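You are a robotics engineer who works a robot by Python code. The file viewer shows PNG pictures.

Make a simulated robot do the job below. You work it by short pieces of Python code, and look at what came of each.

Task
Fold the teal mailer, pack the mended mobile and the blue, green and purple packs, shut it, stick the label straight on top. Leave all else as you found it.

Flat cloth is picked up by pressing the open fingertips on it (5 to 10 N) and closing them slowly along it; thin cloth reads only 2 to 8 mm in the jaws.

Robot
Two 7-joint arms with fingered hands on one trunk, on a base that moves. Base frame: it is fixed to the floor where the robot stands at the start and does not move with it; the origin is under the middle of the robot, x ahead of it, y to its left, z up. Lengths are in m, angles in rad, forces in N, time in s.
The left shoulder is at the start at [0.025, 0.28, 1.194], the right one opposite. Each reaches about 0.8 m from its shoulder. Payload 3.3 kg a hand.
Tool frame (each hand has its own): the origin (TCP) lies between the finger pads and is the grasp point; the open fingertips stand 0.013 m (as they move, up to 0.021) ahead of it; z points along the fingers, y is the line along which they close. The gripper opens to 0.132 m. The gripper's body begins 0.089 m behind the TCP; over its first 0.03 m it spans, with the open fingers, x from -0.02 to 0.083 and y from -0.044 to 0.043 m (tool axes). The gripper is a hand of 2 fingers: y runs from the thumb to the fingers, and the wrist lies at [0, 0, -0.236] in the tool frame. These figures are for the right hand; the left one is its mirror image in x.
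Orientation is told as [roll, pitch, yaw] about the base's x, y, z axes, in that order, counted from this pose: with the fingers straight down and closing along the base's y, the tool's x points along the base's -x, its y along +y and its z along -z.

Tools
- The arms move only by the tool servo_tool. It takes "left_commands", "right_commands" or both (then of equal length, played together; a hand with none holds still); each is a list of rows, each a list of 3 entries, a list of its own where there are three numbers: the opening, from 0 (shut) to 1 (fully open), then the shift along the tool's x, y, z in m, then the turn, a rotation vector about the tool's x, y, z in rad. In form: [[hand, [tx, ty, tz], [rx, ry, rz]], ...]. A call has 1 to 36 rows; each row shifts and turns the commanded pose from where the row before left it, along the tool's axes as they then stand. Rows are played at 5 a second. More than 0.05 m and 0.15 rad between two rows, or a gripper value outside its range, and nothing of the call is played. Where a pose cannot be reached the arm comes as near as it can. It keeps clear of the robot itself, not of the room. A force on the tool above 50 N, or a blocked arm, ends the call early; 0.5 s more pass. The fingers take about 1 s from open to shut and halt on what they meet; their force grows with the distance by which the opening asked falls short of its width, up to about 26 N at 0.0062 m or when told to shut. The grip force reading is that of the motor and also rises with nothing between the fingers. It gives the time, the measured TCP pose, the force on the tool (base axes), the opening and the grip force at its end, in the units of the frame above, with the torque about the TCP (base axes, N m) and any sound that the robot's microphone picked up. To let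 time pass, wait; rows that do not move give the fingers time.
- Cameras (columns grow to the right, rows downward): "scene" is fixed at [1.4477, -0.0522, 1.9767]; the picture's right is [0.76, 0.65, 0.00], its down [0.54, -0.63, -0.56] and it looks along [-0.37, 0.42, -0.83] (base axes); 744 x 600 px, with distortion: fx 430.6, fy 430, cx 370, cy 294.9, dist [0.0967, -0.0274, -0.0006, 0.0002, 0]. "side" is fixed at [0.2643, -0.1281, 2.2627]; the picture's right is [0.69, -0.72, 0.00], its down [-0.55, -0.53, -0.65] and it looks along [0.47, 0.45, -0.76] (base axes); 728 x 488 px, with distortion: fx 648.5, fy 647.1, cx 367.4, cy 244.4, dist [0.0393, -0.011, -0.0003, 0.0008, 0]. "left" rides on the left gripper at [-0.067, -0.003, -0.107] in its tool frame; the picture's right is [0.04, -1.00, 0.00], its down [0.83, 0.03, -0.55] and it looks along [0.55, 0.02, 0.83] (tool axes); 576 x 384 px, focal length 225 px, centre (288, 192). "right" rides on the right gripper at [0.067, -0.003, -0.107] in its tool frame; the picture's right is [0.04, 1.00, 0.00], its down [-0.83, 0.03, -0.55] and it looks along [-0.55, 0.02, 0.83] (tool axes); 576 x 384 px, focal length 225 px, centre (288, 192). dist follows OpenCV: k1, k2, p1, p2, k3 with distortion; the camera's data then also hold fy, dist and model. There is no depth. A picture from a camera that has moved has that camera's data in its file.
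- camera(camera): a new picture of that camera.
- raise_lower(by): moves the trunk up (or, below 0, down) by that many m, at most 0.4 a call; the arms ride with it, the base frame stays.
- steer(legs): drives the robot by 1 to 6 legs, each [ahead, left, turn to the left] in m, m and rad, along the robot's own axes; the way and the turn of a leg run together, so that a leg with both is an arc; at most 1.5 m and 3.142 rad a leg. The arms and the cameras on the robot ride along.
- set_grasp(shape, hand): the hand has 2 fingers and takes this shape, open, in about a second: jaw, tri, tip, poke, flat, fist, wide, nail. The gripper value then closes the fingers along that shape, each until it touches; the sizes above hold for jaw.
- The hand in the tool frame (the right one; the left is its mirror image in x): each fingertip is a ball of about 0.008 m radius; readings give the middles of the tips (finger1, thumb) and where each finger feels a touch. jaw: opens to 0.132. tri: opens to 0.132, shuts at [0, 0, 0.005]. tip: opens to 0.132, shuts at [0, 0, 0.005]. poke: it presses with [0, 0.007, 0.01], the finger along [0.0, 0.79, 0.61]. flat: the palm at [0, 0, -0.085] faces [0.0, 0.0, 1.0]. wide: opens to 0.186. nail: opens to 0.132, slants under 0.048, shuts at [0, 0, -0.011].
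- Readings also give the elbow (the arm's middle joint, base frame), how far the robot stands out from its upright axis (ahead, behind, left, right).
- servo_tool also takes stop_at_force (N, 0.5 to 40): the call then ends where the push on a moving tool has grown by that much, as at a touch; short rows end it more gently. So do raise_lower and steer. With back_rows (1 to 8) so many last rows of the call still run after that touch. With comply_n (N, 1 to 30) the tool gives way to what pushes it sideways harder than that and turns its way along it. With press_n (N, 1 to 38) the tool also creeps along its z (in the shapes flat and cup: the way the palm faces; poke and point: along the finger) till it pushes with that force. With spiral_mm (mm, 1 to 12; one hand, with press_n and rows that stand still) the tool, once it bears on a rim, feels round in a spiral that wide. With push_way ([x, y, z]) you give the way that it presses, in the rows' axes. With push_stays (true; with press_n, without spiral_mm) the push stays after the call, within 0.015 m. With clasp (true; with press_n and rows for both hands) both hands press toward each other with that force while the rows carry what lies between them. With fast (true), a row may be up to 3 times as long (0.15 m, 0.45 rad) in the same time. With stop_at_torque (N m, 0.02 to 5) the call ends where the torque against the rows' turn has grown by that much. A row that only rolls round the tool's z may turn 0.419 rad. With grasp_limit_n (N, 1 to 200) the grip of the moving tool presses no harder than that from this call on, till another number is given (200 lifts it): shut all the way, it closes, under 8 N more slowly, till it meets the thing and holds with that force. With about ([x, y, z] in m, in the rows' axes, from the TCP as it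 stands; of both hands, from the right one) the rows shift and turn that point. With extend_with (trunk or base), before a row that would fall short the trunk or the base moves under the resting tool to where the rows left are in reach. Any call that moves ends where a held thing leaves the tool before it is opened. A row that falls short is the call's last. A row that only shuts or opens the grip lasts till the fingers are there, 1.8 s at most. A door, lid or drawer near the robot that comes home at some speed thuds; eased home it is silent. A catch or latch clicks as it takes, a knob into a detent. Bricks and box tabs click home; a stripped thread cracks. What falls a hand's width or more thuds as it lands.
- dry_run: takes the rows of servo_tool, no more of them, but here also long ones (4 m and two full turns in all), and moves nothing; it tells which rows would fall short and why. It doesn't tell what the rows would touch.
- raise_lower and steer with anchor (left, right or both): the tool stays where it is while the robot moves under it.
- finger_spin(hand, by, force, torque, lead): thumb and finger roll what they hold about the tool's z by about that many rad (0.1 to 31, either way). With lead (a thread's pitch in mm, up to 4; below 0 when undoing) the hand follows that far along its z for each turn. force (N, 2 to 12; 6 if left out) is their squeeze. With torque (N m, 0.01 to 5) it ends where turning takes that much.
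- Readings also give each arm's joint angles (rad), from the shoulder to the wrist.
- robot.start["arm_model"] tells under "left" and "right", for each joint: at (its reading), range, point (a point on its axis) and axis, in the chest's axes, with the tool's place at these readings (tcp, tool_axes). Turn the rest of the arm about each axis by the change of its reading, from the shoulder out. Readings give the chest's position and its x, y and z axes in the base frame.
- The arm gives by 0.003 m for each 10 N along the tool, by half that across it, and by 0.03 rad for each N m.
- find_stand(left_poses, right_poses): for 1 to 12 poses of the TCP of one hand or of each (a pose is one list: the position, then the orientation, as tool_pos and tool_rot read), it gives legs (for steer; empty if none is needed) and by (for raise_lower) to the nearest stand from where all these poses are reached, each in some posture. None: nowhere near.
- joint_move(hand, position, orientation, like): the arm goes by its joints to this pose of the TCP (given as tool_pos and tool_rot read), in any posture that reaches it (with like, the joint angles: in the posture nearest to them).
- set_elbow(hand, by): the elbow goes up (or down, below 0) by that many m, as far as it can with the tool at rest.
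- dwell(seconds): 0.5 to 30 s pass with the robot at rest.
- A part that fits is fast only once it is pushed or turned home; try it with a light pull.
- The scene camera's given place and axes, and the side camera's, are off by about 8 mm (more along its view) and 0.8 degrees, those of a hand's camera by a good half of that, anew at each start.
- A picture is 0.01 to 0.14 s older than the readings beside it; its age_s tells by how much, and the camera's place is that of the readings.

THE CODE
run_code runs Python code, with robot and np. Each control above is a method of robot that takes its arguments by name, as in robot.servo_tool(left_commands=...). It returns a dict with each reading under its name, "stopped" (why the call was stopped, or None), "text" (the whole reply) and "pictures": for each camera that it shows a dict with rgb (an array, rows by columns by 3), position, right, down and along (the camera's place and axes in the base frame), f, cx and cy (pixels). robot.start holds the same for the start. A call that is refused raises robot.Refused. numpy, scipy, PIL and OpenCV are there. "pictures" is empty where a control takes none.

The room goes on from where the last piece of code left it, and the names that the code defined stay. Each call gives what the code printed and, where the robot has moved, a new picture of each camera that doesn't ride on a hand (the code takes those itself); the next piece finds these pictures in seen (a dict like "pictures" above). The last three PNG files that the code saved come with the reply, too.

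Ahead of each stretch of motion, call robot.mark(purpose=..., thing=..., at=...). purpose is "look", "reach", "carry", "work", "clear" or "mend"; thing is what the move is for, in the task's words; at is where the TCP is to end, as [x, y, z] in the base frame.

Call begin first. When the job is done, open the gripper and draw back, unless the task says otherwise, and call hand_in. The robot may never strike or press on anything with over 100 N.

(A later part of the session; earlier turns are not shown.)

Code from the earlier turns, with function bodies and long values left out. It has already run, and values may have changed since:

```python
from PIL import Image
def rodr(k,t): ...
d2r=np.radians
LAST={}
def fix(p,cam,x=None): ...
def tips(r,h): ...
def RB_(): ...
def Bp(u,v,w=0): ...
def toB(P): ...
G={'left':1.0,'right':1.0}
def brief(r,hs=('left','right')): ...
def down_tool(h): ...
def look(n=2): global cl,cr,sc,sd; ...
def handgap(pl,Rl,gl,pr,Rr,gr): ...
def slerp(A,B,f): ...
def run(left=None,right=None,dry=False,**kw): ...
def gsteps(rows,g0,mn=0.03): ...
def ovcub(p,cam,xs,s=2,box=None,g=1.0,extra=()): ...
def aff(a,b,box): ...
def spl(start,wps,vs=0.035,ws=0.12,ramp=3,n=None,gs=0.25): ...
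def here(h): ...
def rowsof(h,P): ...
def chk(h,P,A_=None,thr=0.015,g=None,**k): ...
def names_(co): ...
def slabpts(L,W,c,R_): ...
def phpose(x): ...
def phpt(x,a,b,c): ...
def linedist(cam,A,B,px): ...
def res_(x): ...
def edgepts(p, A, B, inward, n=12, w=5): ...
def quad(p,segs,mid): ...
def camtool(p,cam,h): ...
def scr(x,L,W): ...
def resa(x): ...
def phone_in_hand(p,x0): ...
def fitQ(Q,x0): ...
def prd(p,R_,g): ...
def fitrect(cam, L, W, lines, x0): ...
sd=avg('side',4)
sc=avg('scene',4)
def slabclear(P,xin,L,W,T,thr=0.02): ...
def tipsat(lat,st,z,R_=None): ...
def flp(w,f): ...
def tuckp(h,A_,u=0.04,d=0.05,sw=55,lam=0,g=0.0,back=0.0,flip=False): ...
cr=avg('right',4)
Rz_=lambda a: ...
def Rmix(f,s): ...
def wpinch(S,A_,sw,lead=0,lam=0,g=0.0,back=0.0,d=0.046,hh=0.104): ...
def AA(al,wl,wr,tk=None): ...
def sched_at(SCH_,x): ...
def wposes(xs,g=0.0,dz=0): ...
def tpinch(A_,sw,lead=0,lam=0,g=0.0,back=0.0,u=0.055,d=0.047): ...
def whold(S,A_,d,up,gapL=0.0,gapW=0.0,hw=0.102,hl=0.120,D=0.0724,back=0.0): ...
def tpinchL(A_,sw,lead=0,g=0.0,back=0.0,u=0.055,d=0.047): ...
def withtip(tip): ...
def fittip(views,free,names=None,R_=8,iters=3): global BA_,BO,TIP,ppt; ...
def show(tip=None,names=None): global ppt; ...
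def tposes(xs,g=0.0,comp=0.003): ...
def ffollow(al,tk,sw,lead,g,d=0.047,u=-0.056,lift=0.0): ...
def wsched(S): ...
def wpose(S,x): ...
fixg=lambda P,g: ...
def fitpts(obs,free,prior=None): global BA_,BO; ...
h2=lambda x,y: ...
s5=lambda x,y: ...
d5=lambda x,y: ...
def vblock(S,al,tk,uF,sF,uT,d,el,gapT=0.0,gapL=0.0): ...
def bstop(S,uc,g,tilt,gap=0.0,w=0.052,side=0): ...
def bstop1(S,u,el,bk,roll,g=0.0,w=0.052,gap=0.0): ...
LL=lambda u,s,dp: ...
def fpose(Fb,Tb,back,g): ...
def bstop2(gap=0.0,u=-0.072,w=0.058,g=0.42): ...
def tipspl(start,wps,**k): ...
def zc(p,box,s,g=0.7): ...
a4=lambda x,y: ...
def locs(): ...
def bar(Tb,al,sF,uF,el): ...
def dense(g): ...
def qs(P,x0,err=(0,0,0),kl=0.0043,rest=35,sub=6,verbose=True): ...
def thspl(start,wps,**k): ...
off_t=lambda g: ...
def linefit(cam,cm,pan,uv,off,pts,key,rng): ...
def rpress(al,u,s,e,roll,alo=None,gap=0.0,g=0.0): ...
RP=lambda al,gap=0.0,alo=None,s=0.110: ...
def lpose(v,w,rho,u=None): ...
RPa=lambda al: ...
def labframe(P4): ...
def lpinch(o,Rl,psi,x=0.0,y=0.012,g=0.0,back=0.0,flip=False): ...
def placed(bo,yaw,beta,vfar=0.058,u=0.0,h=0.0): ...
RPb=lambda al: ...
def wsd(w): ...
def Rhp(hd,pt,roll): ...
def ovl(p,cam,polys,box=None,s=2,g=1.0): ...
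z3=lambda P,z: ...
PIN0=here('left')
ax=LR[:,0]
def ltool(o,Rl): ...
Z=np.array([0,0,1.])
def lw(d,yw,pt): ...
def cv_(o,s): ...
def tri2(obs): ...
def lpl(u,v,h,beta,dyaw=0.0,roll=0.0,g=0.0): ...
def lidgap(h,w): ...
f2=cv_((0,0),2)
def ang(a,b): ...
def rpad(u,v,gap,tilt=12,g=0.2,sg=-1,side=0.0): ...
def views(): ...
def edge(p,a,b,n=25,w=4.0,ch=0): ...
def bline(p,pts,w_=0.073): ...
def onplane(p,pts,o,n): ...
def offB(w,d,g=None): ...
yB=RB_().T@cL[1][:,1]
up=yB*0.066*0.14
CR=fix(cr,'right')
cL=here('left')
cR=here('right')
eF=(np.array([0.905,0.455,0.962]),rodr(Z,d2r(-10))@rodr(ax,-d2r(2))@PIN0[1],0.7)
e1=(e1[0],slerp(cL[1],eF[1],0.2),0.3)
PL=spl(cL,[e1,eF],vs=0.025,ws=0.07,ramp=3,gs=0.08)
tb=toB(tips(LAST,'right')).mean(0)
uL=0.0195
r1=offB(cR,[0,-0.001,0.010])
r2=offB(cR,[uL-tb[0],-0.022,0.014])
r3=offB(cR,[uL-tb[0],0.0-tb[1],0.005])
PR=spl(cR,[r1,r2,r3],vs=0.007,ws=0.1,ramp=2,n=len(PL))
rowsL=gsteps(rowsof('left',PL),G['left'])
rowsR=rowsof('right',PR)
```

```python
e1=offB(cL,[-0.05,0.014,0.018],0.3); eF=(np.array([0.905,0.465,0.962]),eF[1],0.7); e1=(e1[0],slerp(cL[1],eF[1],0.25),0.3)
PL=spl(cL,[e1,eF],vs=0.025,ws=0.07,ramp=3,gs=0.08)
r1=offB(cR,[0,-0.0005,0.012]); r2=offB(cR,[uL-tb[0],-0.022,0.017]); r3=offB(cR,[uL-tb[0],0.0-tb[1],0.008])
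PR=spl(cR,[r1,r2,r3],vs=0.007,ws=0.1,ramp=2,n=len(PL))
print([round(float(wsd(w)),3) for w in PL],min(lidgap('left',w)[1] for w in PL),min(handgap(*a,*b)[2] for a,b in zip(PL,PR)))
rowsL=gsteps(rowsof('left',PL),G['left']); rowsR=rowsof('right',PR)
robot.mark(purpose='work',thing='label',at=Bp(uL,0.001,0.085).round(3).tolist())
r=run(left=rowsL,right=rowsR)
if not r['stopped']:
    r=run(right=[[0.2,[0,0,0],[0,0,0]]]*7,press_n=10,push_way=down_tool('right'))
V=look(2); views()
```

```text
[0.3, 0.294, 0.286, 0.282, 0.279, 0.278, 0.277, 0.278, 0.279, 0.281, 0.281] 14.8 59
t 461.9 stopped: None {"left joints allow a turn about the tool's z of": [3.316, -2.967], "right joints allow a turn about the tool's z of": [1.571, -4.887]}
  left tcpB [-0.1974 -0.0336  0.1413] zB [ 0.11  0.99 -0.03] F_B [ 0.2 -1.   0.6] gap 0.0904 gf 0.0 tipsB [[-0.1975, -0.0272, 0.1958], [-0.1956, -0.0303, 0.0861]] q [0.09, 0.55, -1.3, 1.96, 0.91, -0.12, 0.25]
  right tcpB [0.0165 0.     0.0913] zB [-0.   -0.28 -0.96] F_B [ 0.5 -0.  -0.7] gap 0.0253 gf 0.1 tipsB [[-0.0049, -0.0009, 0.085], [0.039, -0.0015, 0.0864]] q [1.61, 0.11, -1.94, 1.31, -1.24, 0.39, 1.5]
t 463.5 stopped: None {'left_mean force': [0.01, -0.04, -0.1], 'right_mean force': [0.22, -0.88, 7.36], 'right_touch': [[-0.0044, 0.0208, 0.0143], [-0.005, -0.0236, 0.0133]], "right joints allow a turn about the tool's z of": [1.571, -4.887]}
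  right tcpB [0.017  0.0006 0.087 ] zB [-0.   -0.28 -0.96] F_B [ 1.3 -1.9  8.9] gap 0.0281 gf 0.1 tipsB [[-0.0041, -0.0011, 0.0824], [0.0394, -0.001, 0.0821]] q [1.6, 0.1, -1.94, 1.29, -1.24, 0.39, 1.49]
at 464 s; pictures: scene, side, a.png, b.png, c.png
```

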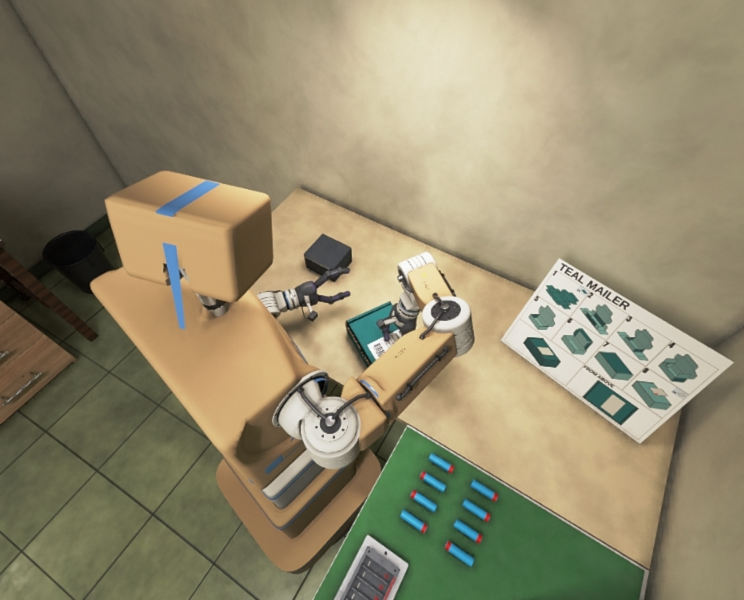

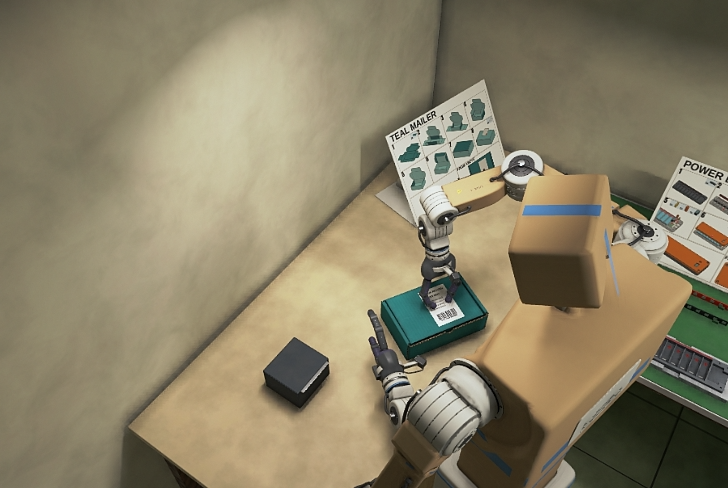

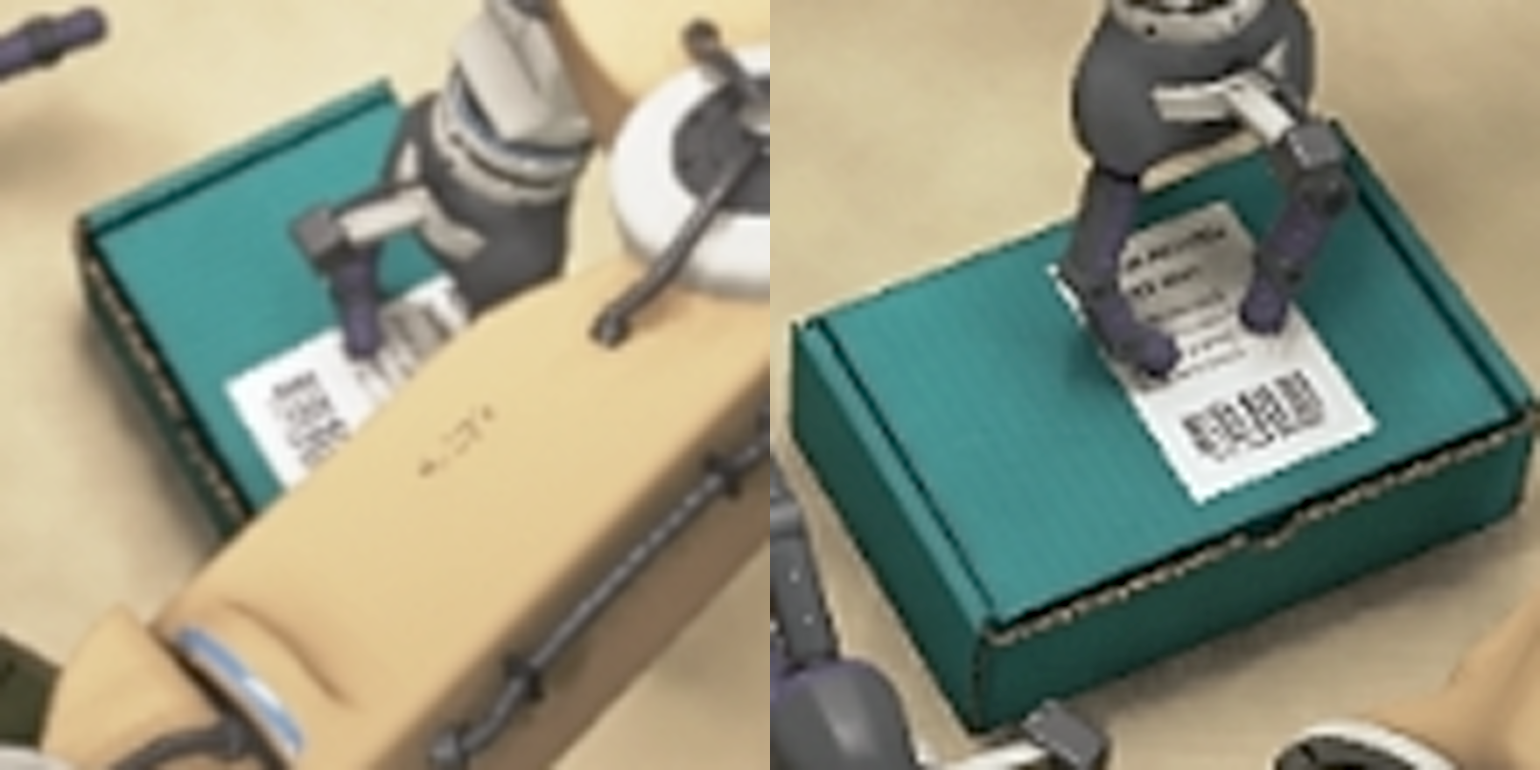

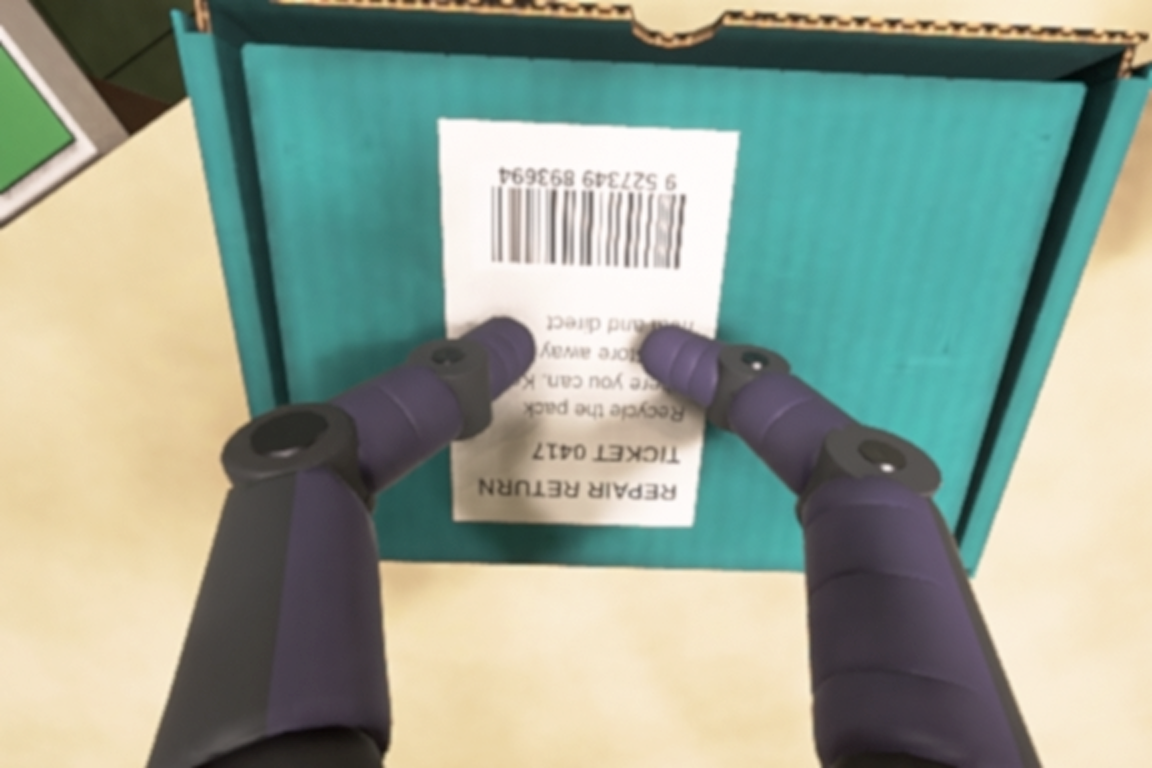

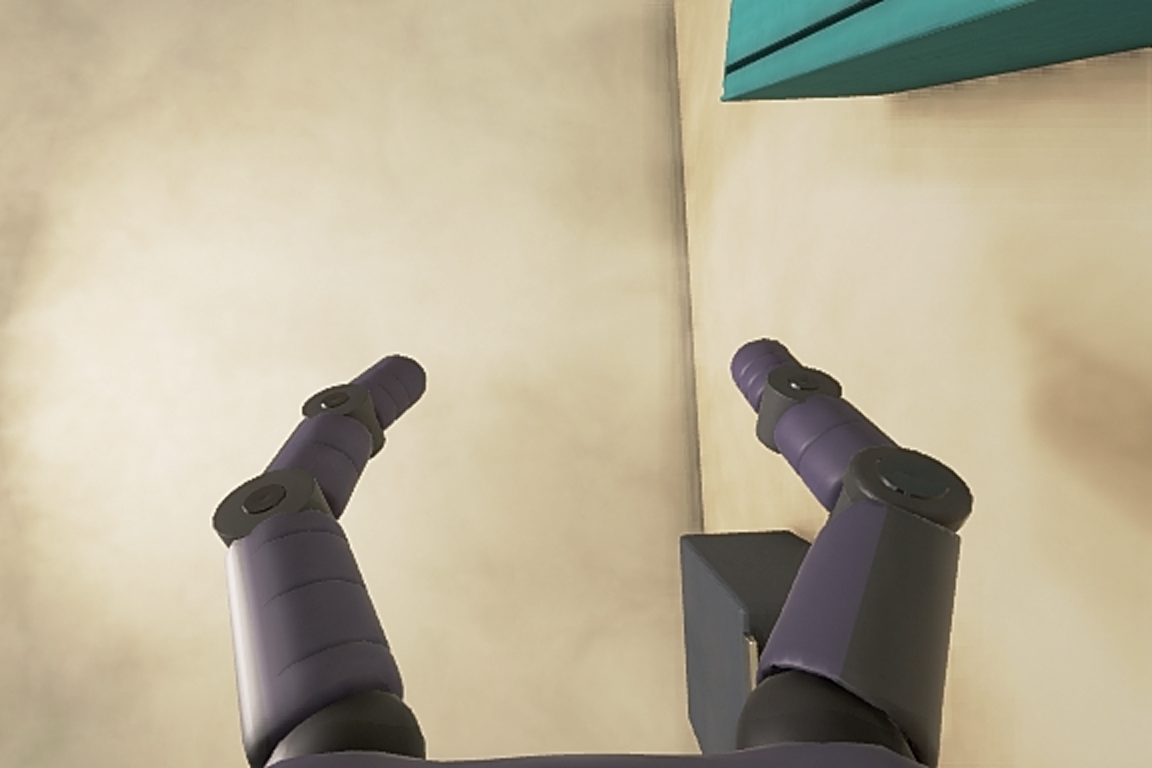

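```python
cR=here('right'); tb=toB(tips(LAST,'right')).mean(0)
r1=offB(cR,[0,-0.0005,0.011]); r2=offB(cR,[0.001,-0.022,0.015]); r3=offB(cR,[0.002,-0.041-tb[1],0.006])
PR=spl(cR,[r1,r2,r3],vs=0.009,ws=0.1,ramp=2)
robot.mark(purpose='work',thing='label',at=Bp(uL,-0.040,0.085).round(3).tolist())
r=run(right=rowsof('right',PR))
if not r['stopped']:
    r=run(right=[[0.2,[0,0,0],[0,0,0]]]*8,press_n=10,push_way=down_tool('right'))
V=look(2); views()
```

```text
t 465.3 stopped: None {"right joints allow a turn about the tool's z of": [1.396, -5.061]}
  right tcpB [ 0.0182 -0.0405  0.0861] zB [-0.   -0.27 -0.96] F_B [0.7 0.1 0. ] gap 0.0274 gf 0.0 tipsB [[-0.0037, -0.0423, 0.0811], [0.0407, -0.0421, 0.0812]] q [1.6, 0.14, -1.92, 1.52, -1.19, 0.31, 1.68]
t 467.3 stopped: None {'left_mean force': [0.07, 0.05, -0.26], 'right_mean force': [0.39, -0.42, 9.09], 'right_touch': [[-0.0046, 0.0213, 0.0154], [-0.0044, -0.0253, 0.0151]], "right joints allow a turn about the tool's z of": [1.396, -5.061]}
  right tcpB [ 0.0173 -0.04    0.0855] zB [-0.   -0.27 -0.96] F_B [1.6 0.1 9.6] gap 0.0254 gf 0.0 tipsB [[-0.004, -0.0421, 0.08], [0.0398, -0.0416, 0.0806]] q [1.6, 0.14, -1.93, 1.52, -1.19, 0.31, 1.68]
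at 467 s; pictures: scene, side, a.png, b.png, c.png
```

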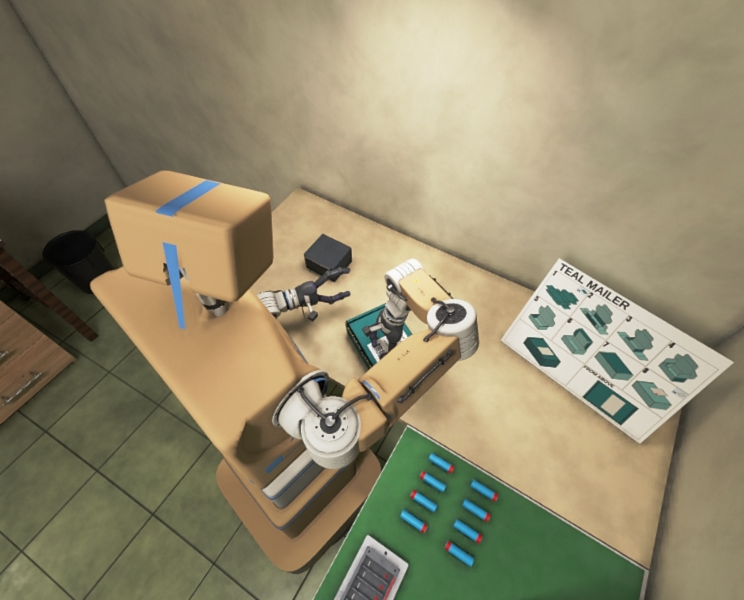

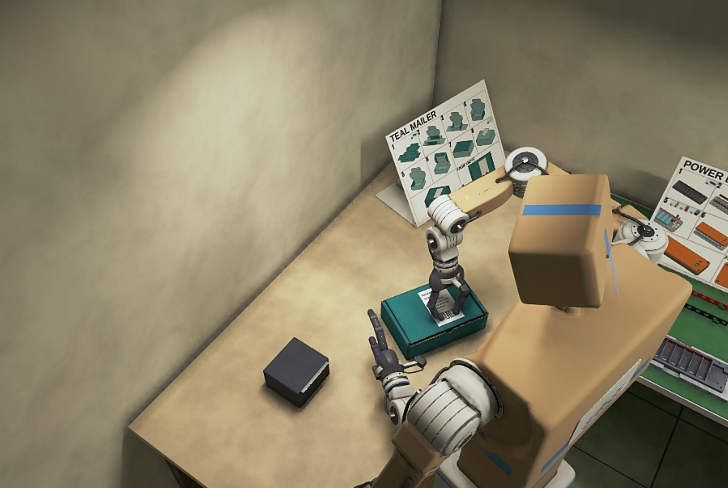

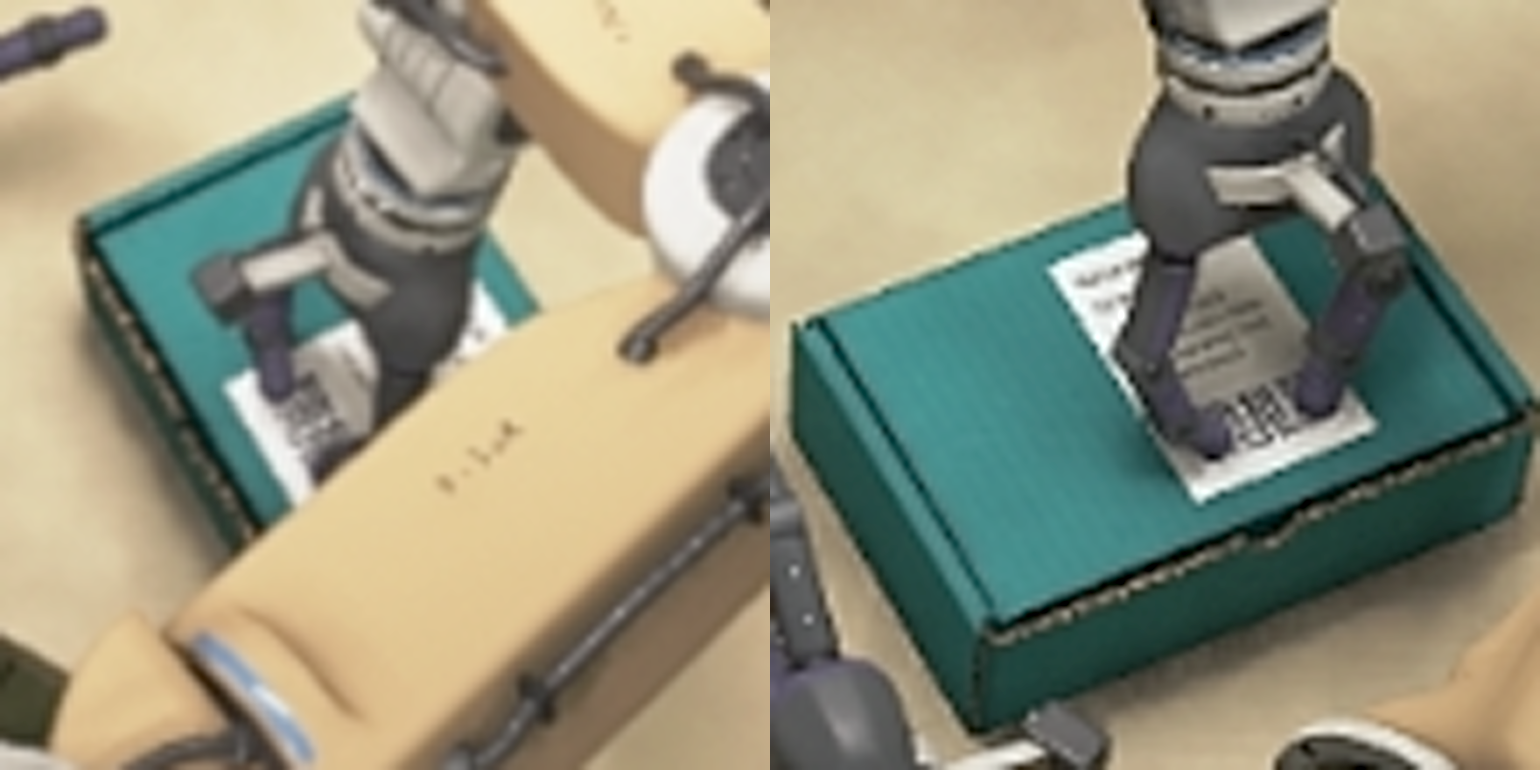

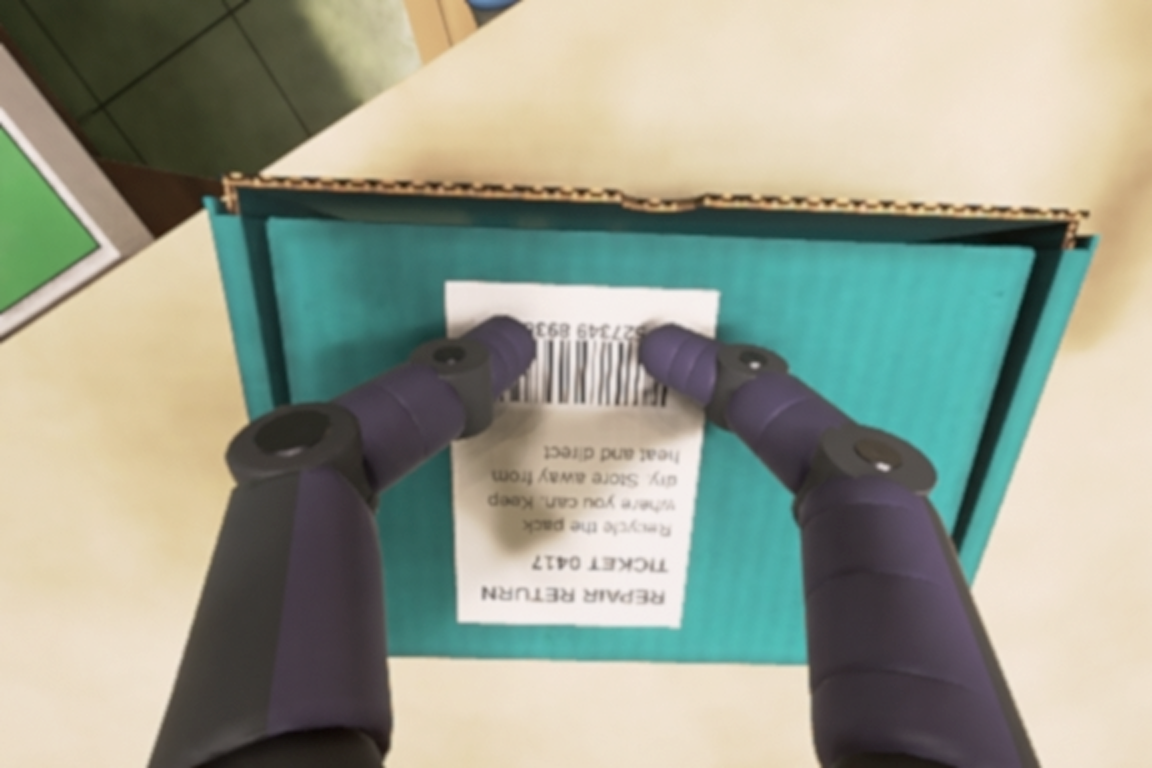

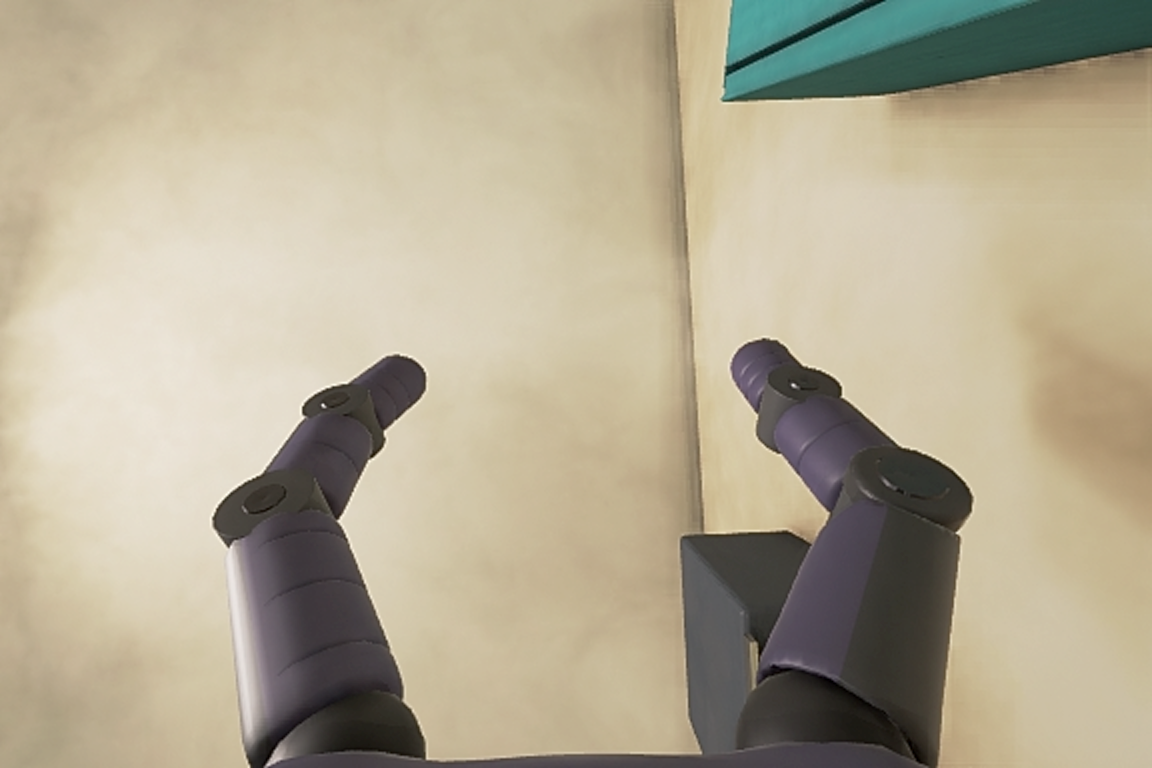

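```python
cR=here('right')
r1=offB(cR,[0,0,0.022],0.2); r2=offB(cR,[0.03,0.01,0.085],0.45); r3=offB(cR,[0.09,0.02,0.135],0.75)
PR=spl(cR,[r1,r2,r3],vs=0.024,ws=0.1,ramp=3,gs=0.1)
rowsR=gsteps(rowsof('right',PR),G['right'])
print([round(x[0],2) for x in rowsR],[lidgap('right',w)[1] for w in PR])
d=run(right=rowsR,dry=True)
if 'every row is in reach' in d['text']:
    robot.mark(purpose='clear',thing='label',at=r3[0].round(3).tolist())
    r=run(right=rowsR)
    V=look(4); views()
```

```text
[0.2, 0.2, 0.24, 0.33, 0.42, 0.5, 0.59, 0.67, 0.75, 0.75] [5.0, 19.5, 40.7, 59.7, 76.4, 93.3, 108.4, 121.6, 129.2, 132.7]
DRY 10 every row is in reach
right fingertips at the last pose, as now bent (base frame): [[1.174, 0.376, 1.032], [1.214, 0.36, 1.033]]
t 469.7 stopped: None {"right joints allow a turn about the tool's z of": [1.222, -4.887]}
  right tcpB [ 0.1072 -0.0197  0.2163] zB [-0.   -0.27 -0.96] F_B [0.5 0.1 0. ] gap 0.0959 gf 0.0 tipsB [[0.0496, -0.0215, 0.2117], [0.165, -0.0209, 0.2109]] q [2.03, 0.45, -2.0, 1.88, -1.19, 0.59, 1.71]
at 470 s; pictures: scene, side, a.png, b.png, c.png
```

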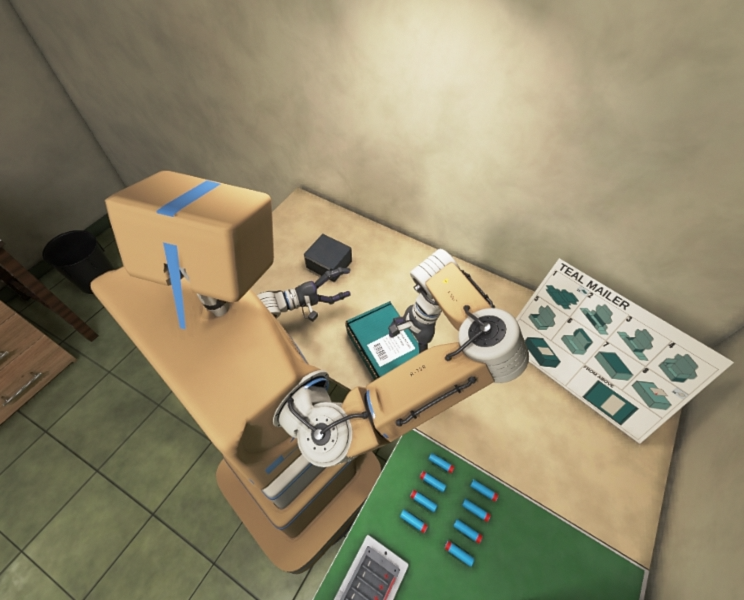

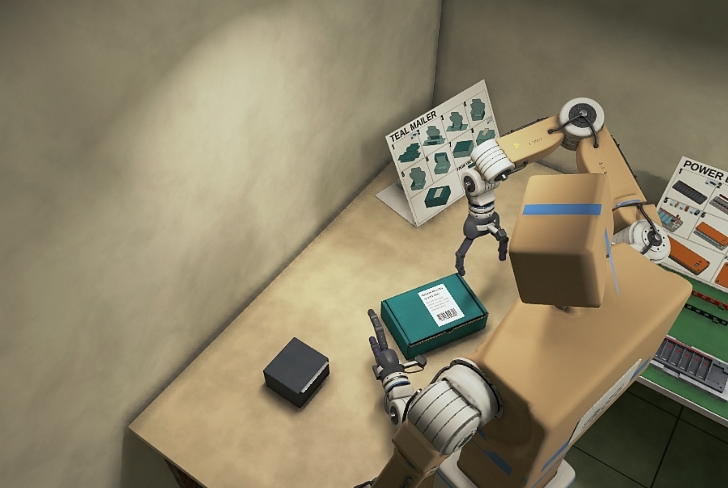

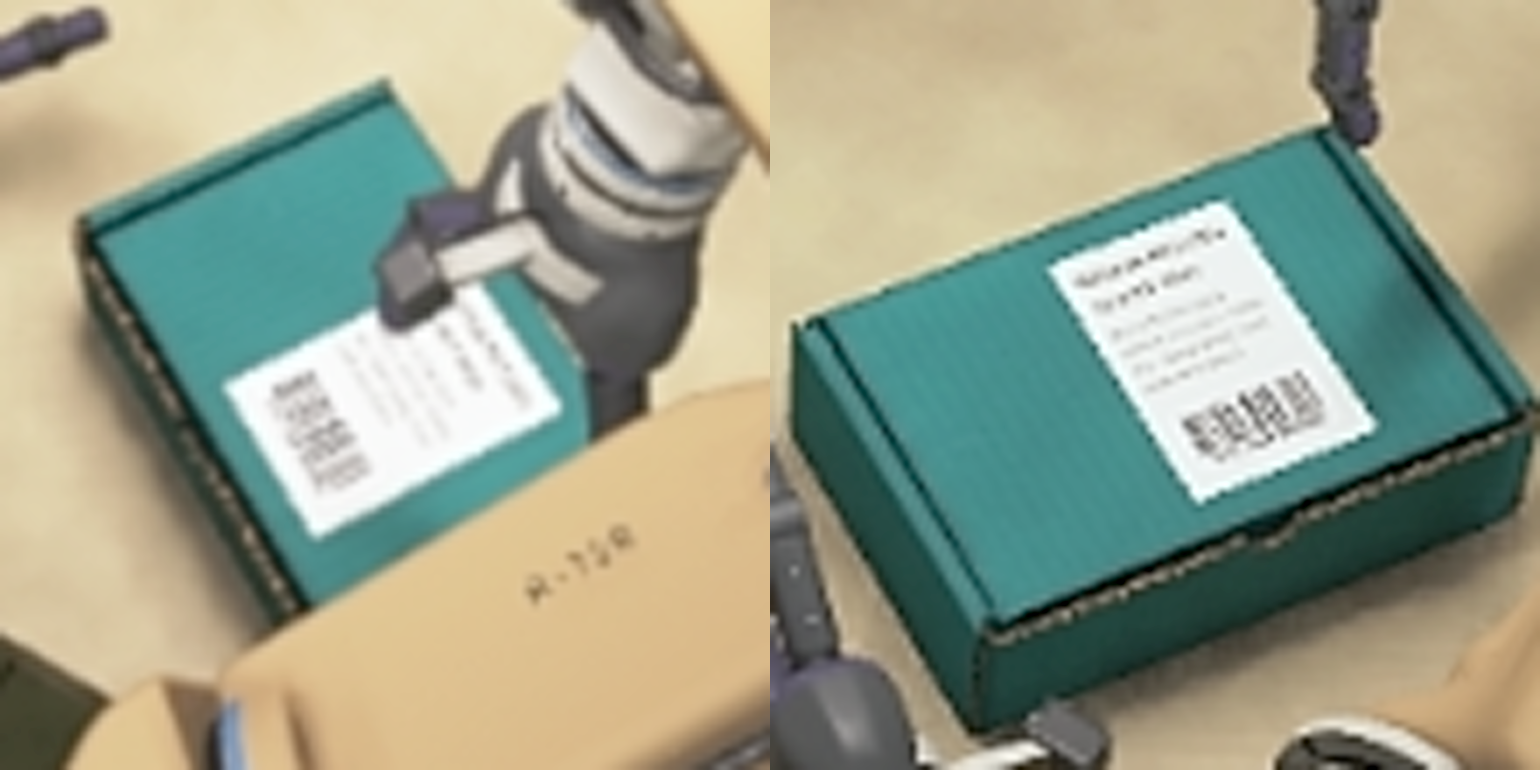

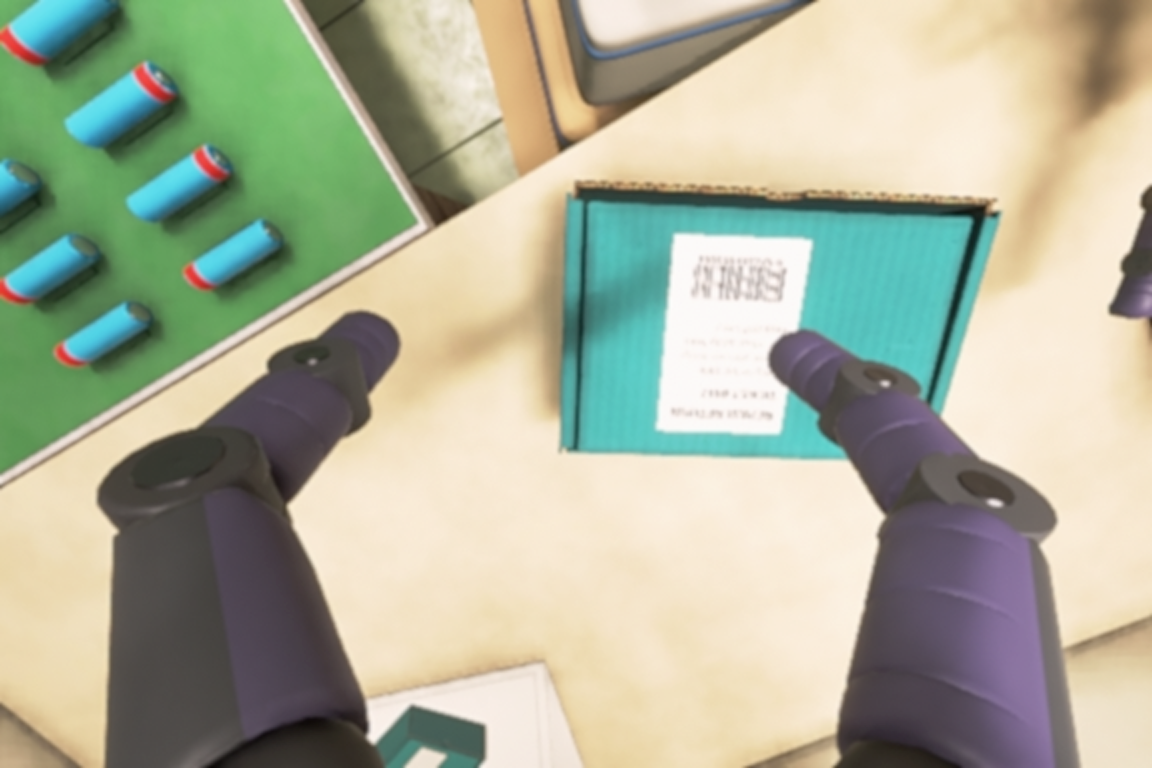

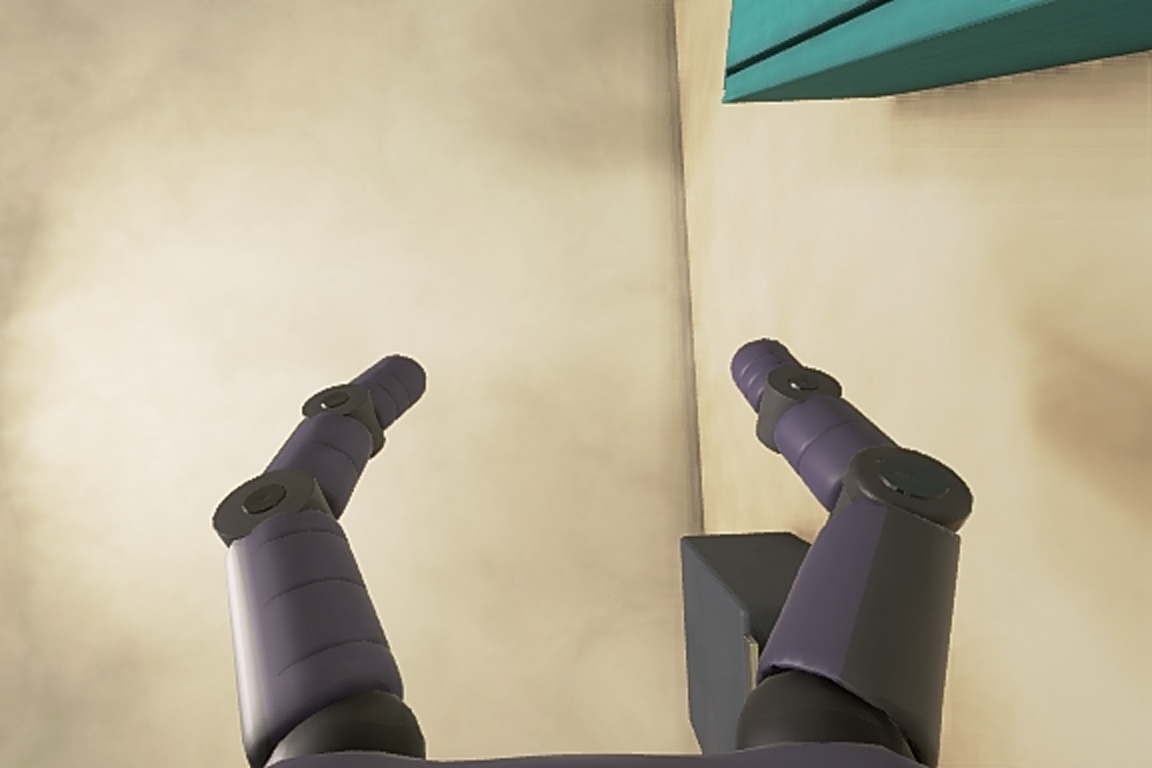

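```python
r=robot.dwell(seconds=3); brief(r)
V=look(4)
CR=fix(cr,'right'); SD=fix(sd,'side')
for n,a,b in [('label near',f2(680,233),f2(806,239)),('label far',f2(662,431),f2(775,435)),('label right',f2(673,240),f2(656,425)),('label left',f2(811,246),f2(800,322)),('lid back',f2(590,451),f2(830,458)),('lid front',f2(595,202),f2(940,214))]:
    print(n,bline(CR,edge(CR,a,b,w=2.5,ch=0 if n!='lid front' else 1)))
print('wall right',bline(CR,edge(CR,f2(566,205),f2(560,440),w=2.5),0.076))
st=robot.start['pictures']
Image.fromarray(np.hstack([st['scene']['rgb'],sc['rgb'].astype(np.uint8)])).save('a.png')
Image.fromarray(np.hstack([st['side']['rgb'],sd['rgb'].astype(np.uint8)])).save('b.png')
Image.fromarray(zc(cr,(265,75,515,245),5,1.0)).save('c.png')
```

```text
t 472.7 stopped: None {'left_mean force': [-0.03, -0.03, -0.15], 'right_mean force': [0.11, -0.2, -0.02]}
  left tcpB [-0.197  -0.0334  0.1414] zB [ 0.11  0.99 -0.03] F_B [-0.2 -0.1  0.8] gap 0.0904 gf 0.2 tipsB [[-0.1971, -0.0269, 0.1959], [-0.1953, -0.0301, 0.0862]] q [0.09, 0.55, -1.3, 1.96, 0.91, -0.12, 0.26]
  right tcpB [ 0.1079 -0.021   0.2179] zB [-0.   -0.27 -0.96] F_B [ 0.5  0.2 -0.6] gap 0.0962 gf 0.1 tipsB [[0.0504, -0.0229, 0.2132], [0.1658, -0.0222, 0.2126]] q [2.04, 0.45, -2.0, 1.88, -1.19, 0.6, 1.71]
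label near (array([ 0.0206, -0.0567]), 0.11, 0.23)
label far (array([0.0181, 0.0583]), 0.11, 0.3)
label right (array([ 0.0581, -0.0014]), 0.51, 0.22)
label left (array([-0.018 , -0.0327]), 1.3, 0.13)
lid back (array([0.0212, 0.0741]), 0.1, 0.2)
lid front (array([ 0.0093, -0.0705]), 0.14, 0.18)
wall right (array([ 0.1164, -0.0047]), 0.26, 0.31)
at 473 s; pictures: scene, side, a.png, b.png, c.png
```

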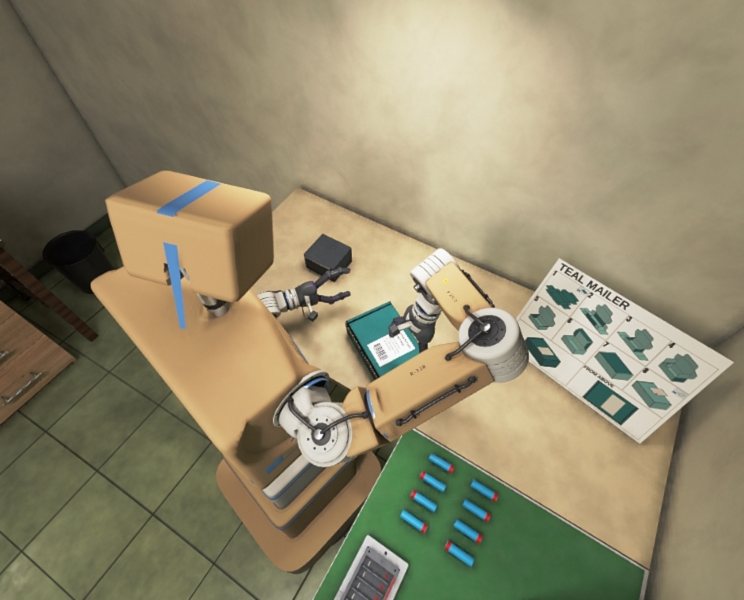

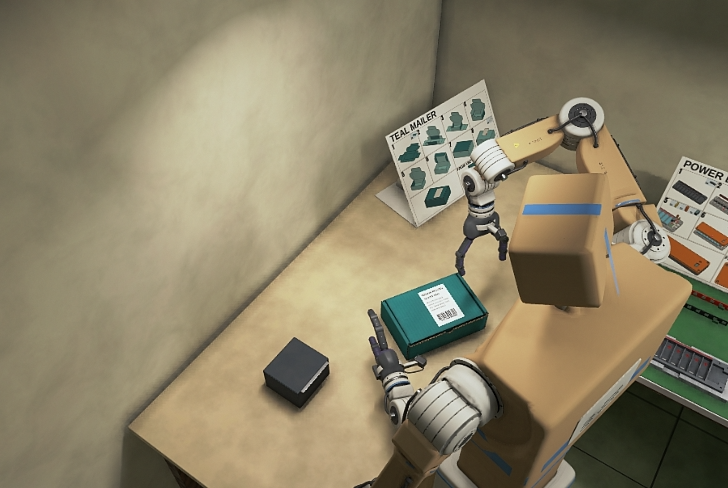

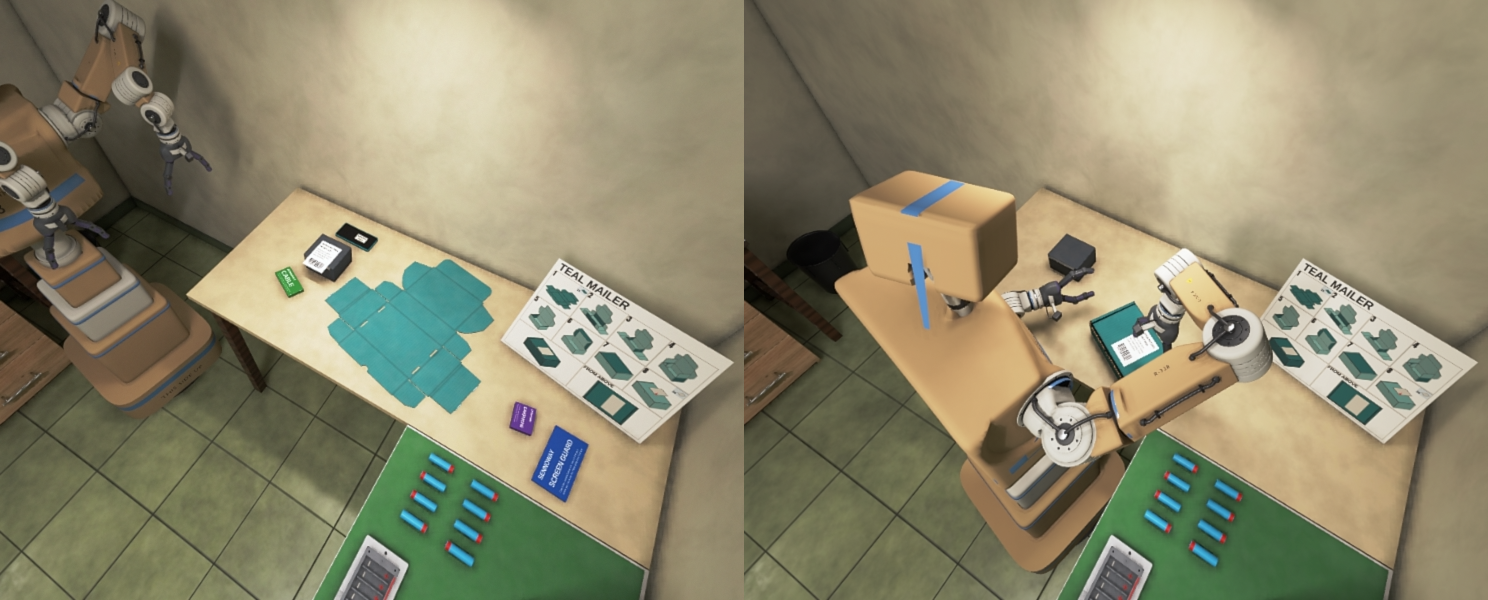

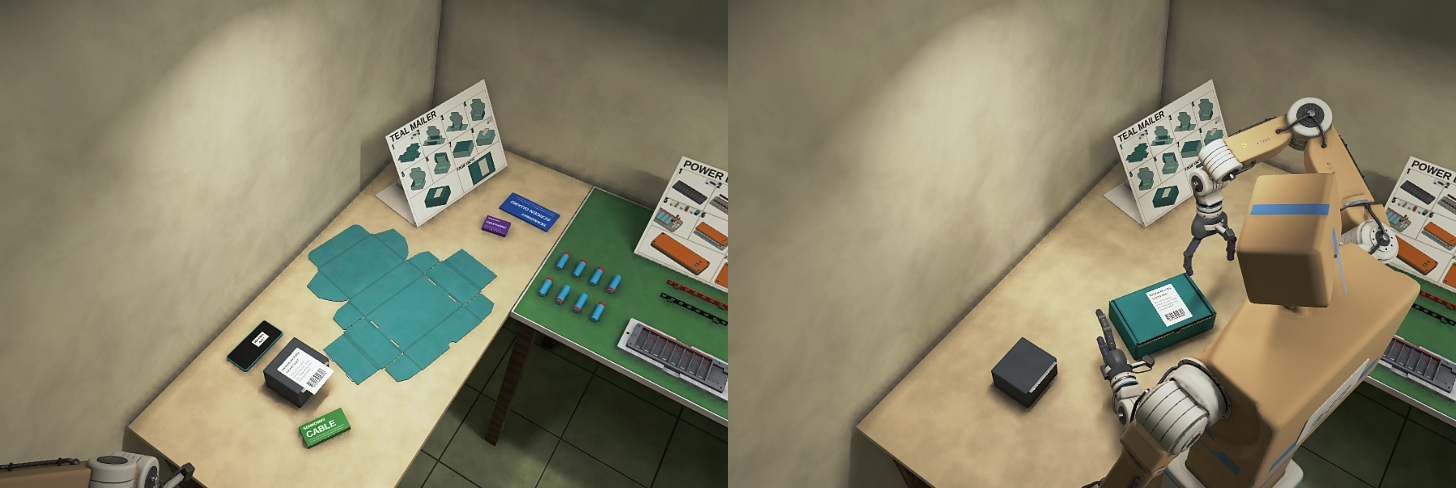

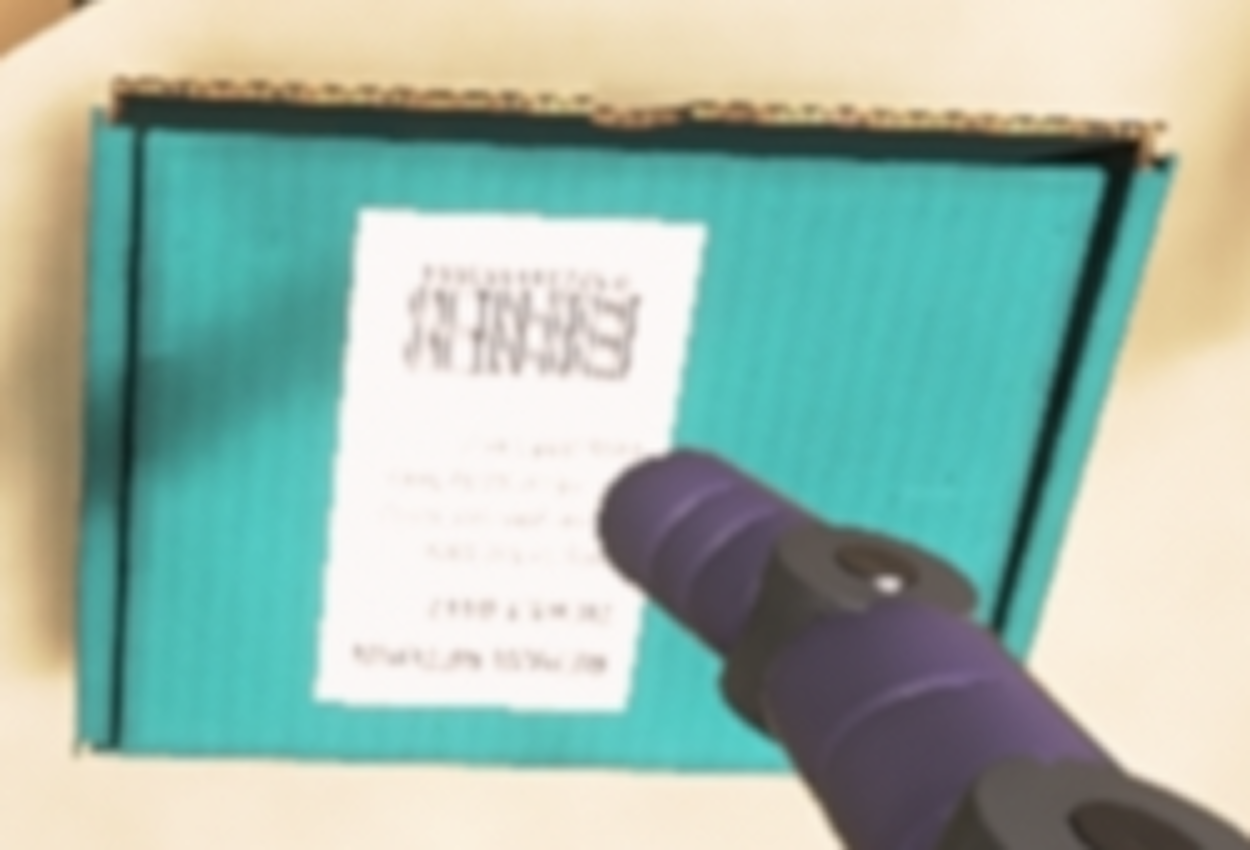

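Request:
hand_in()

```text
Handed in.
```

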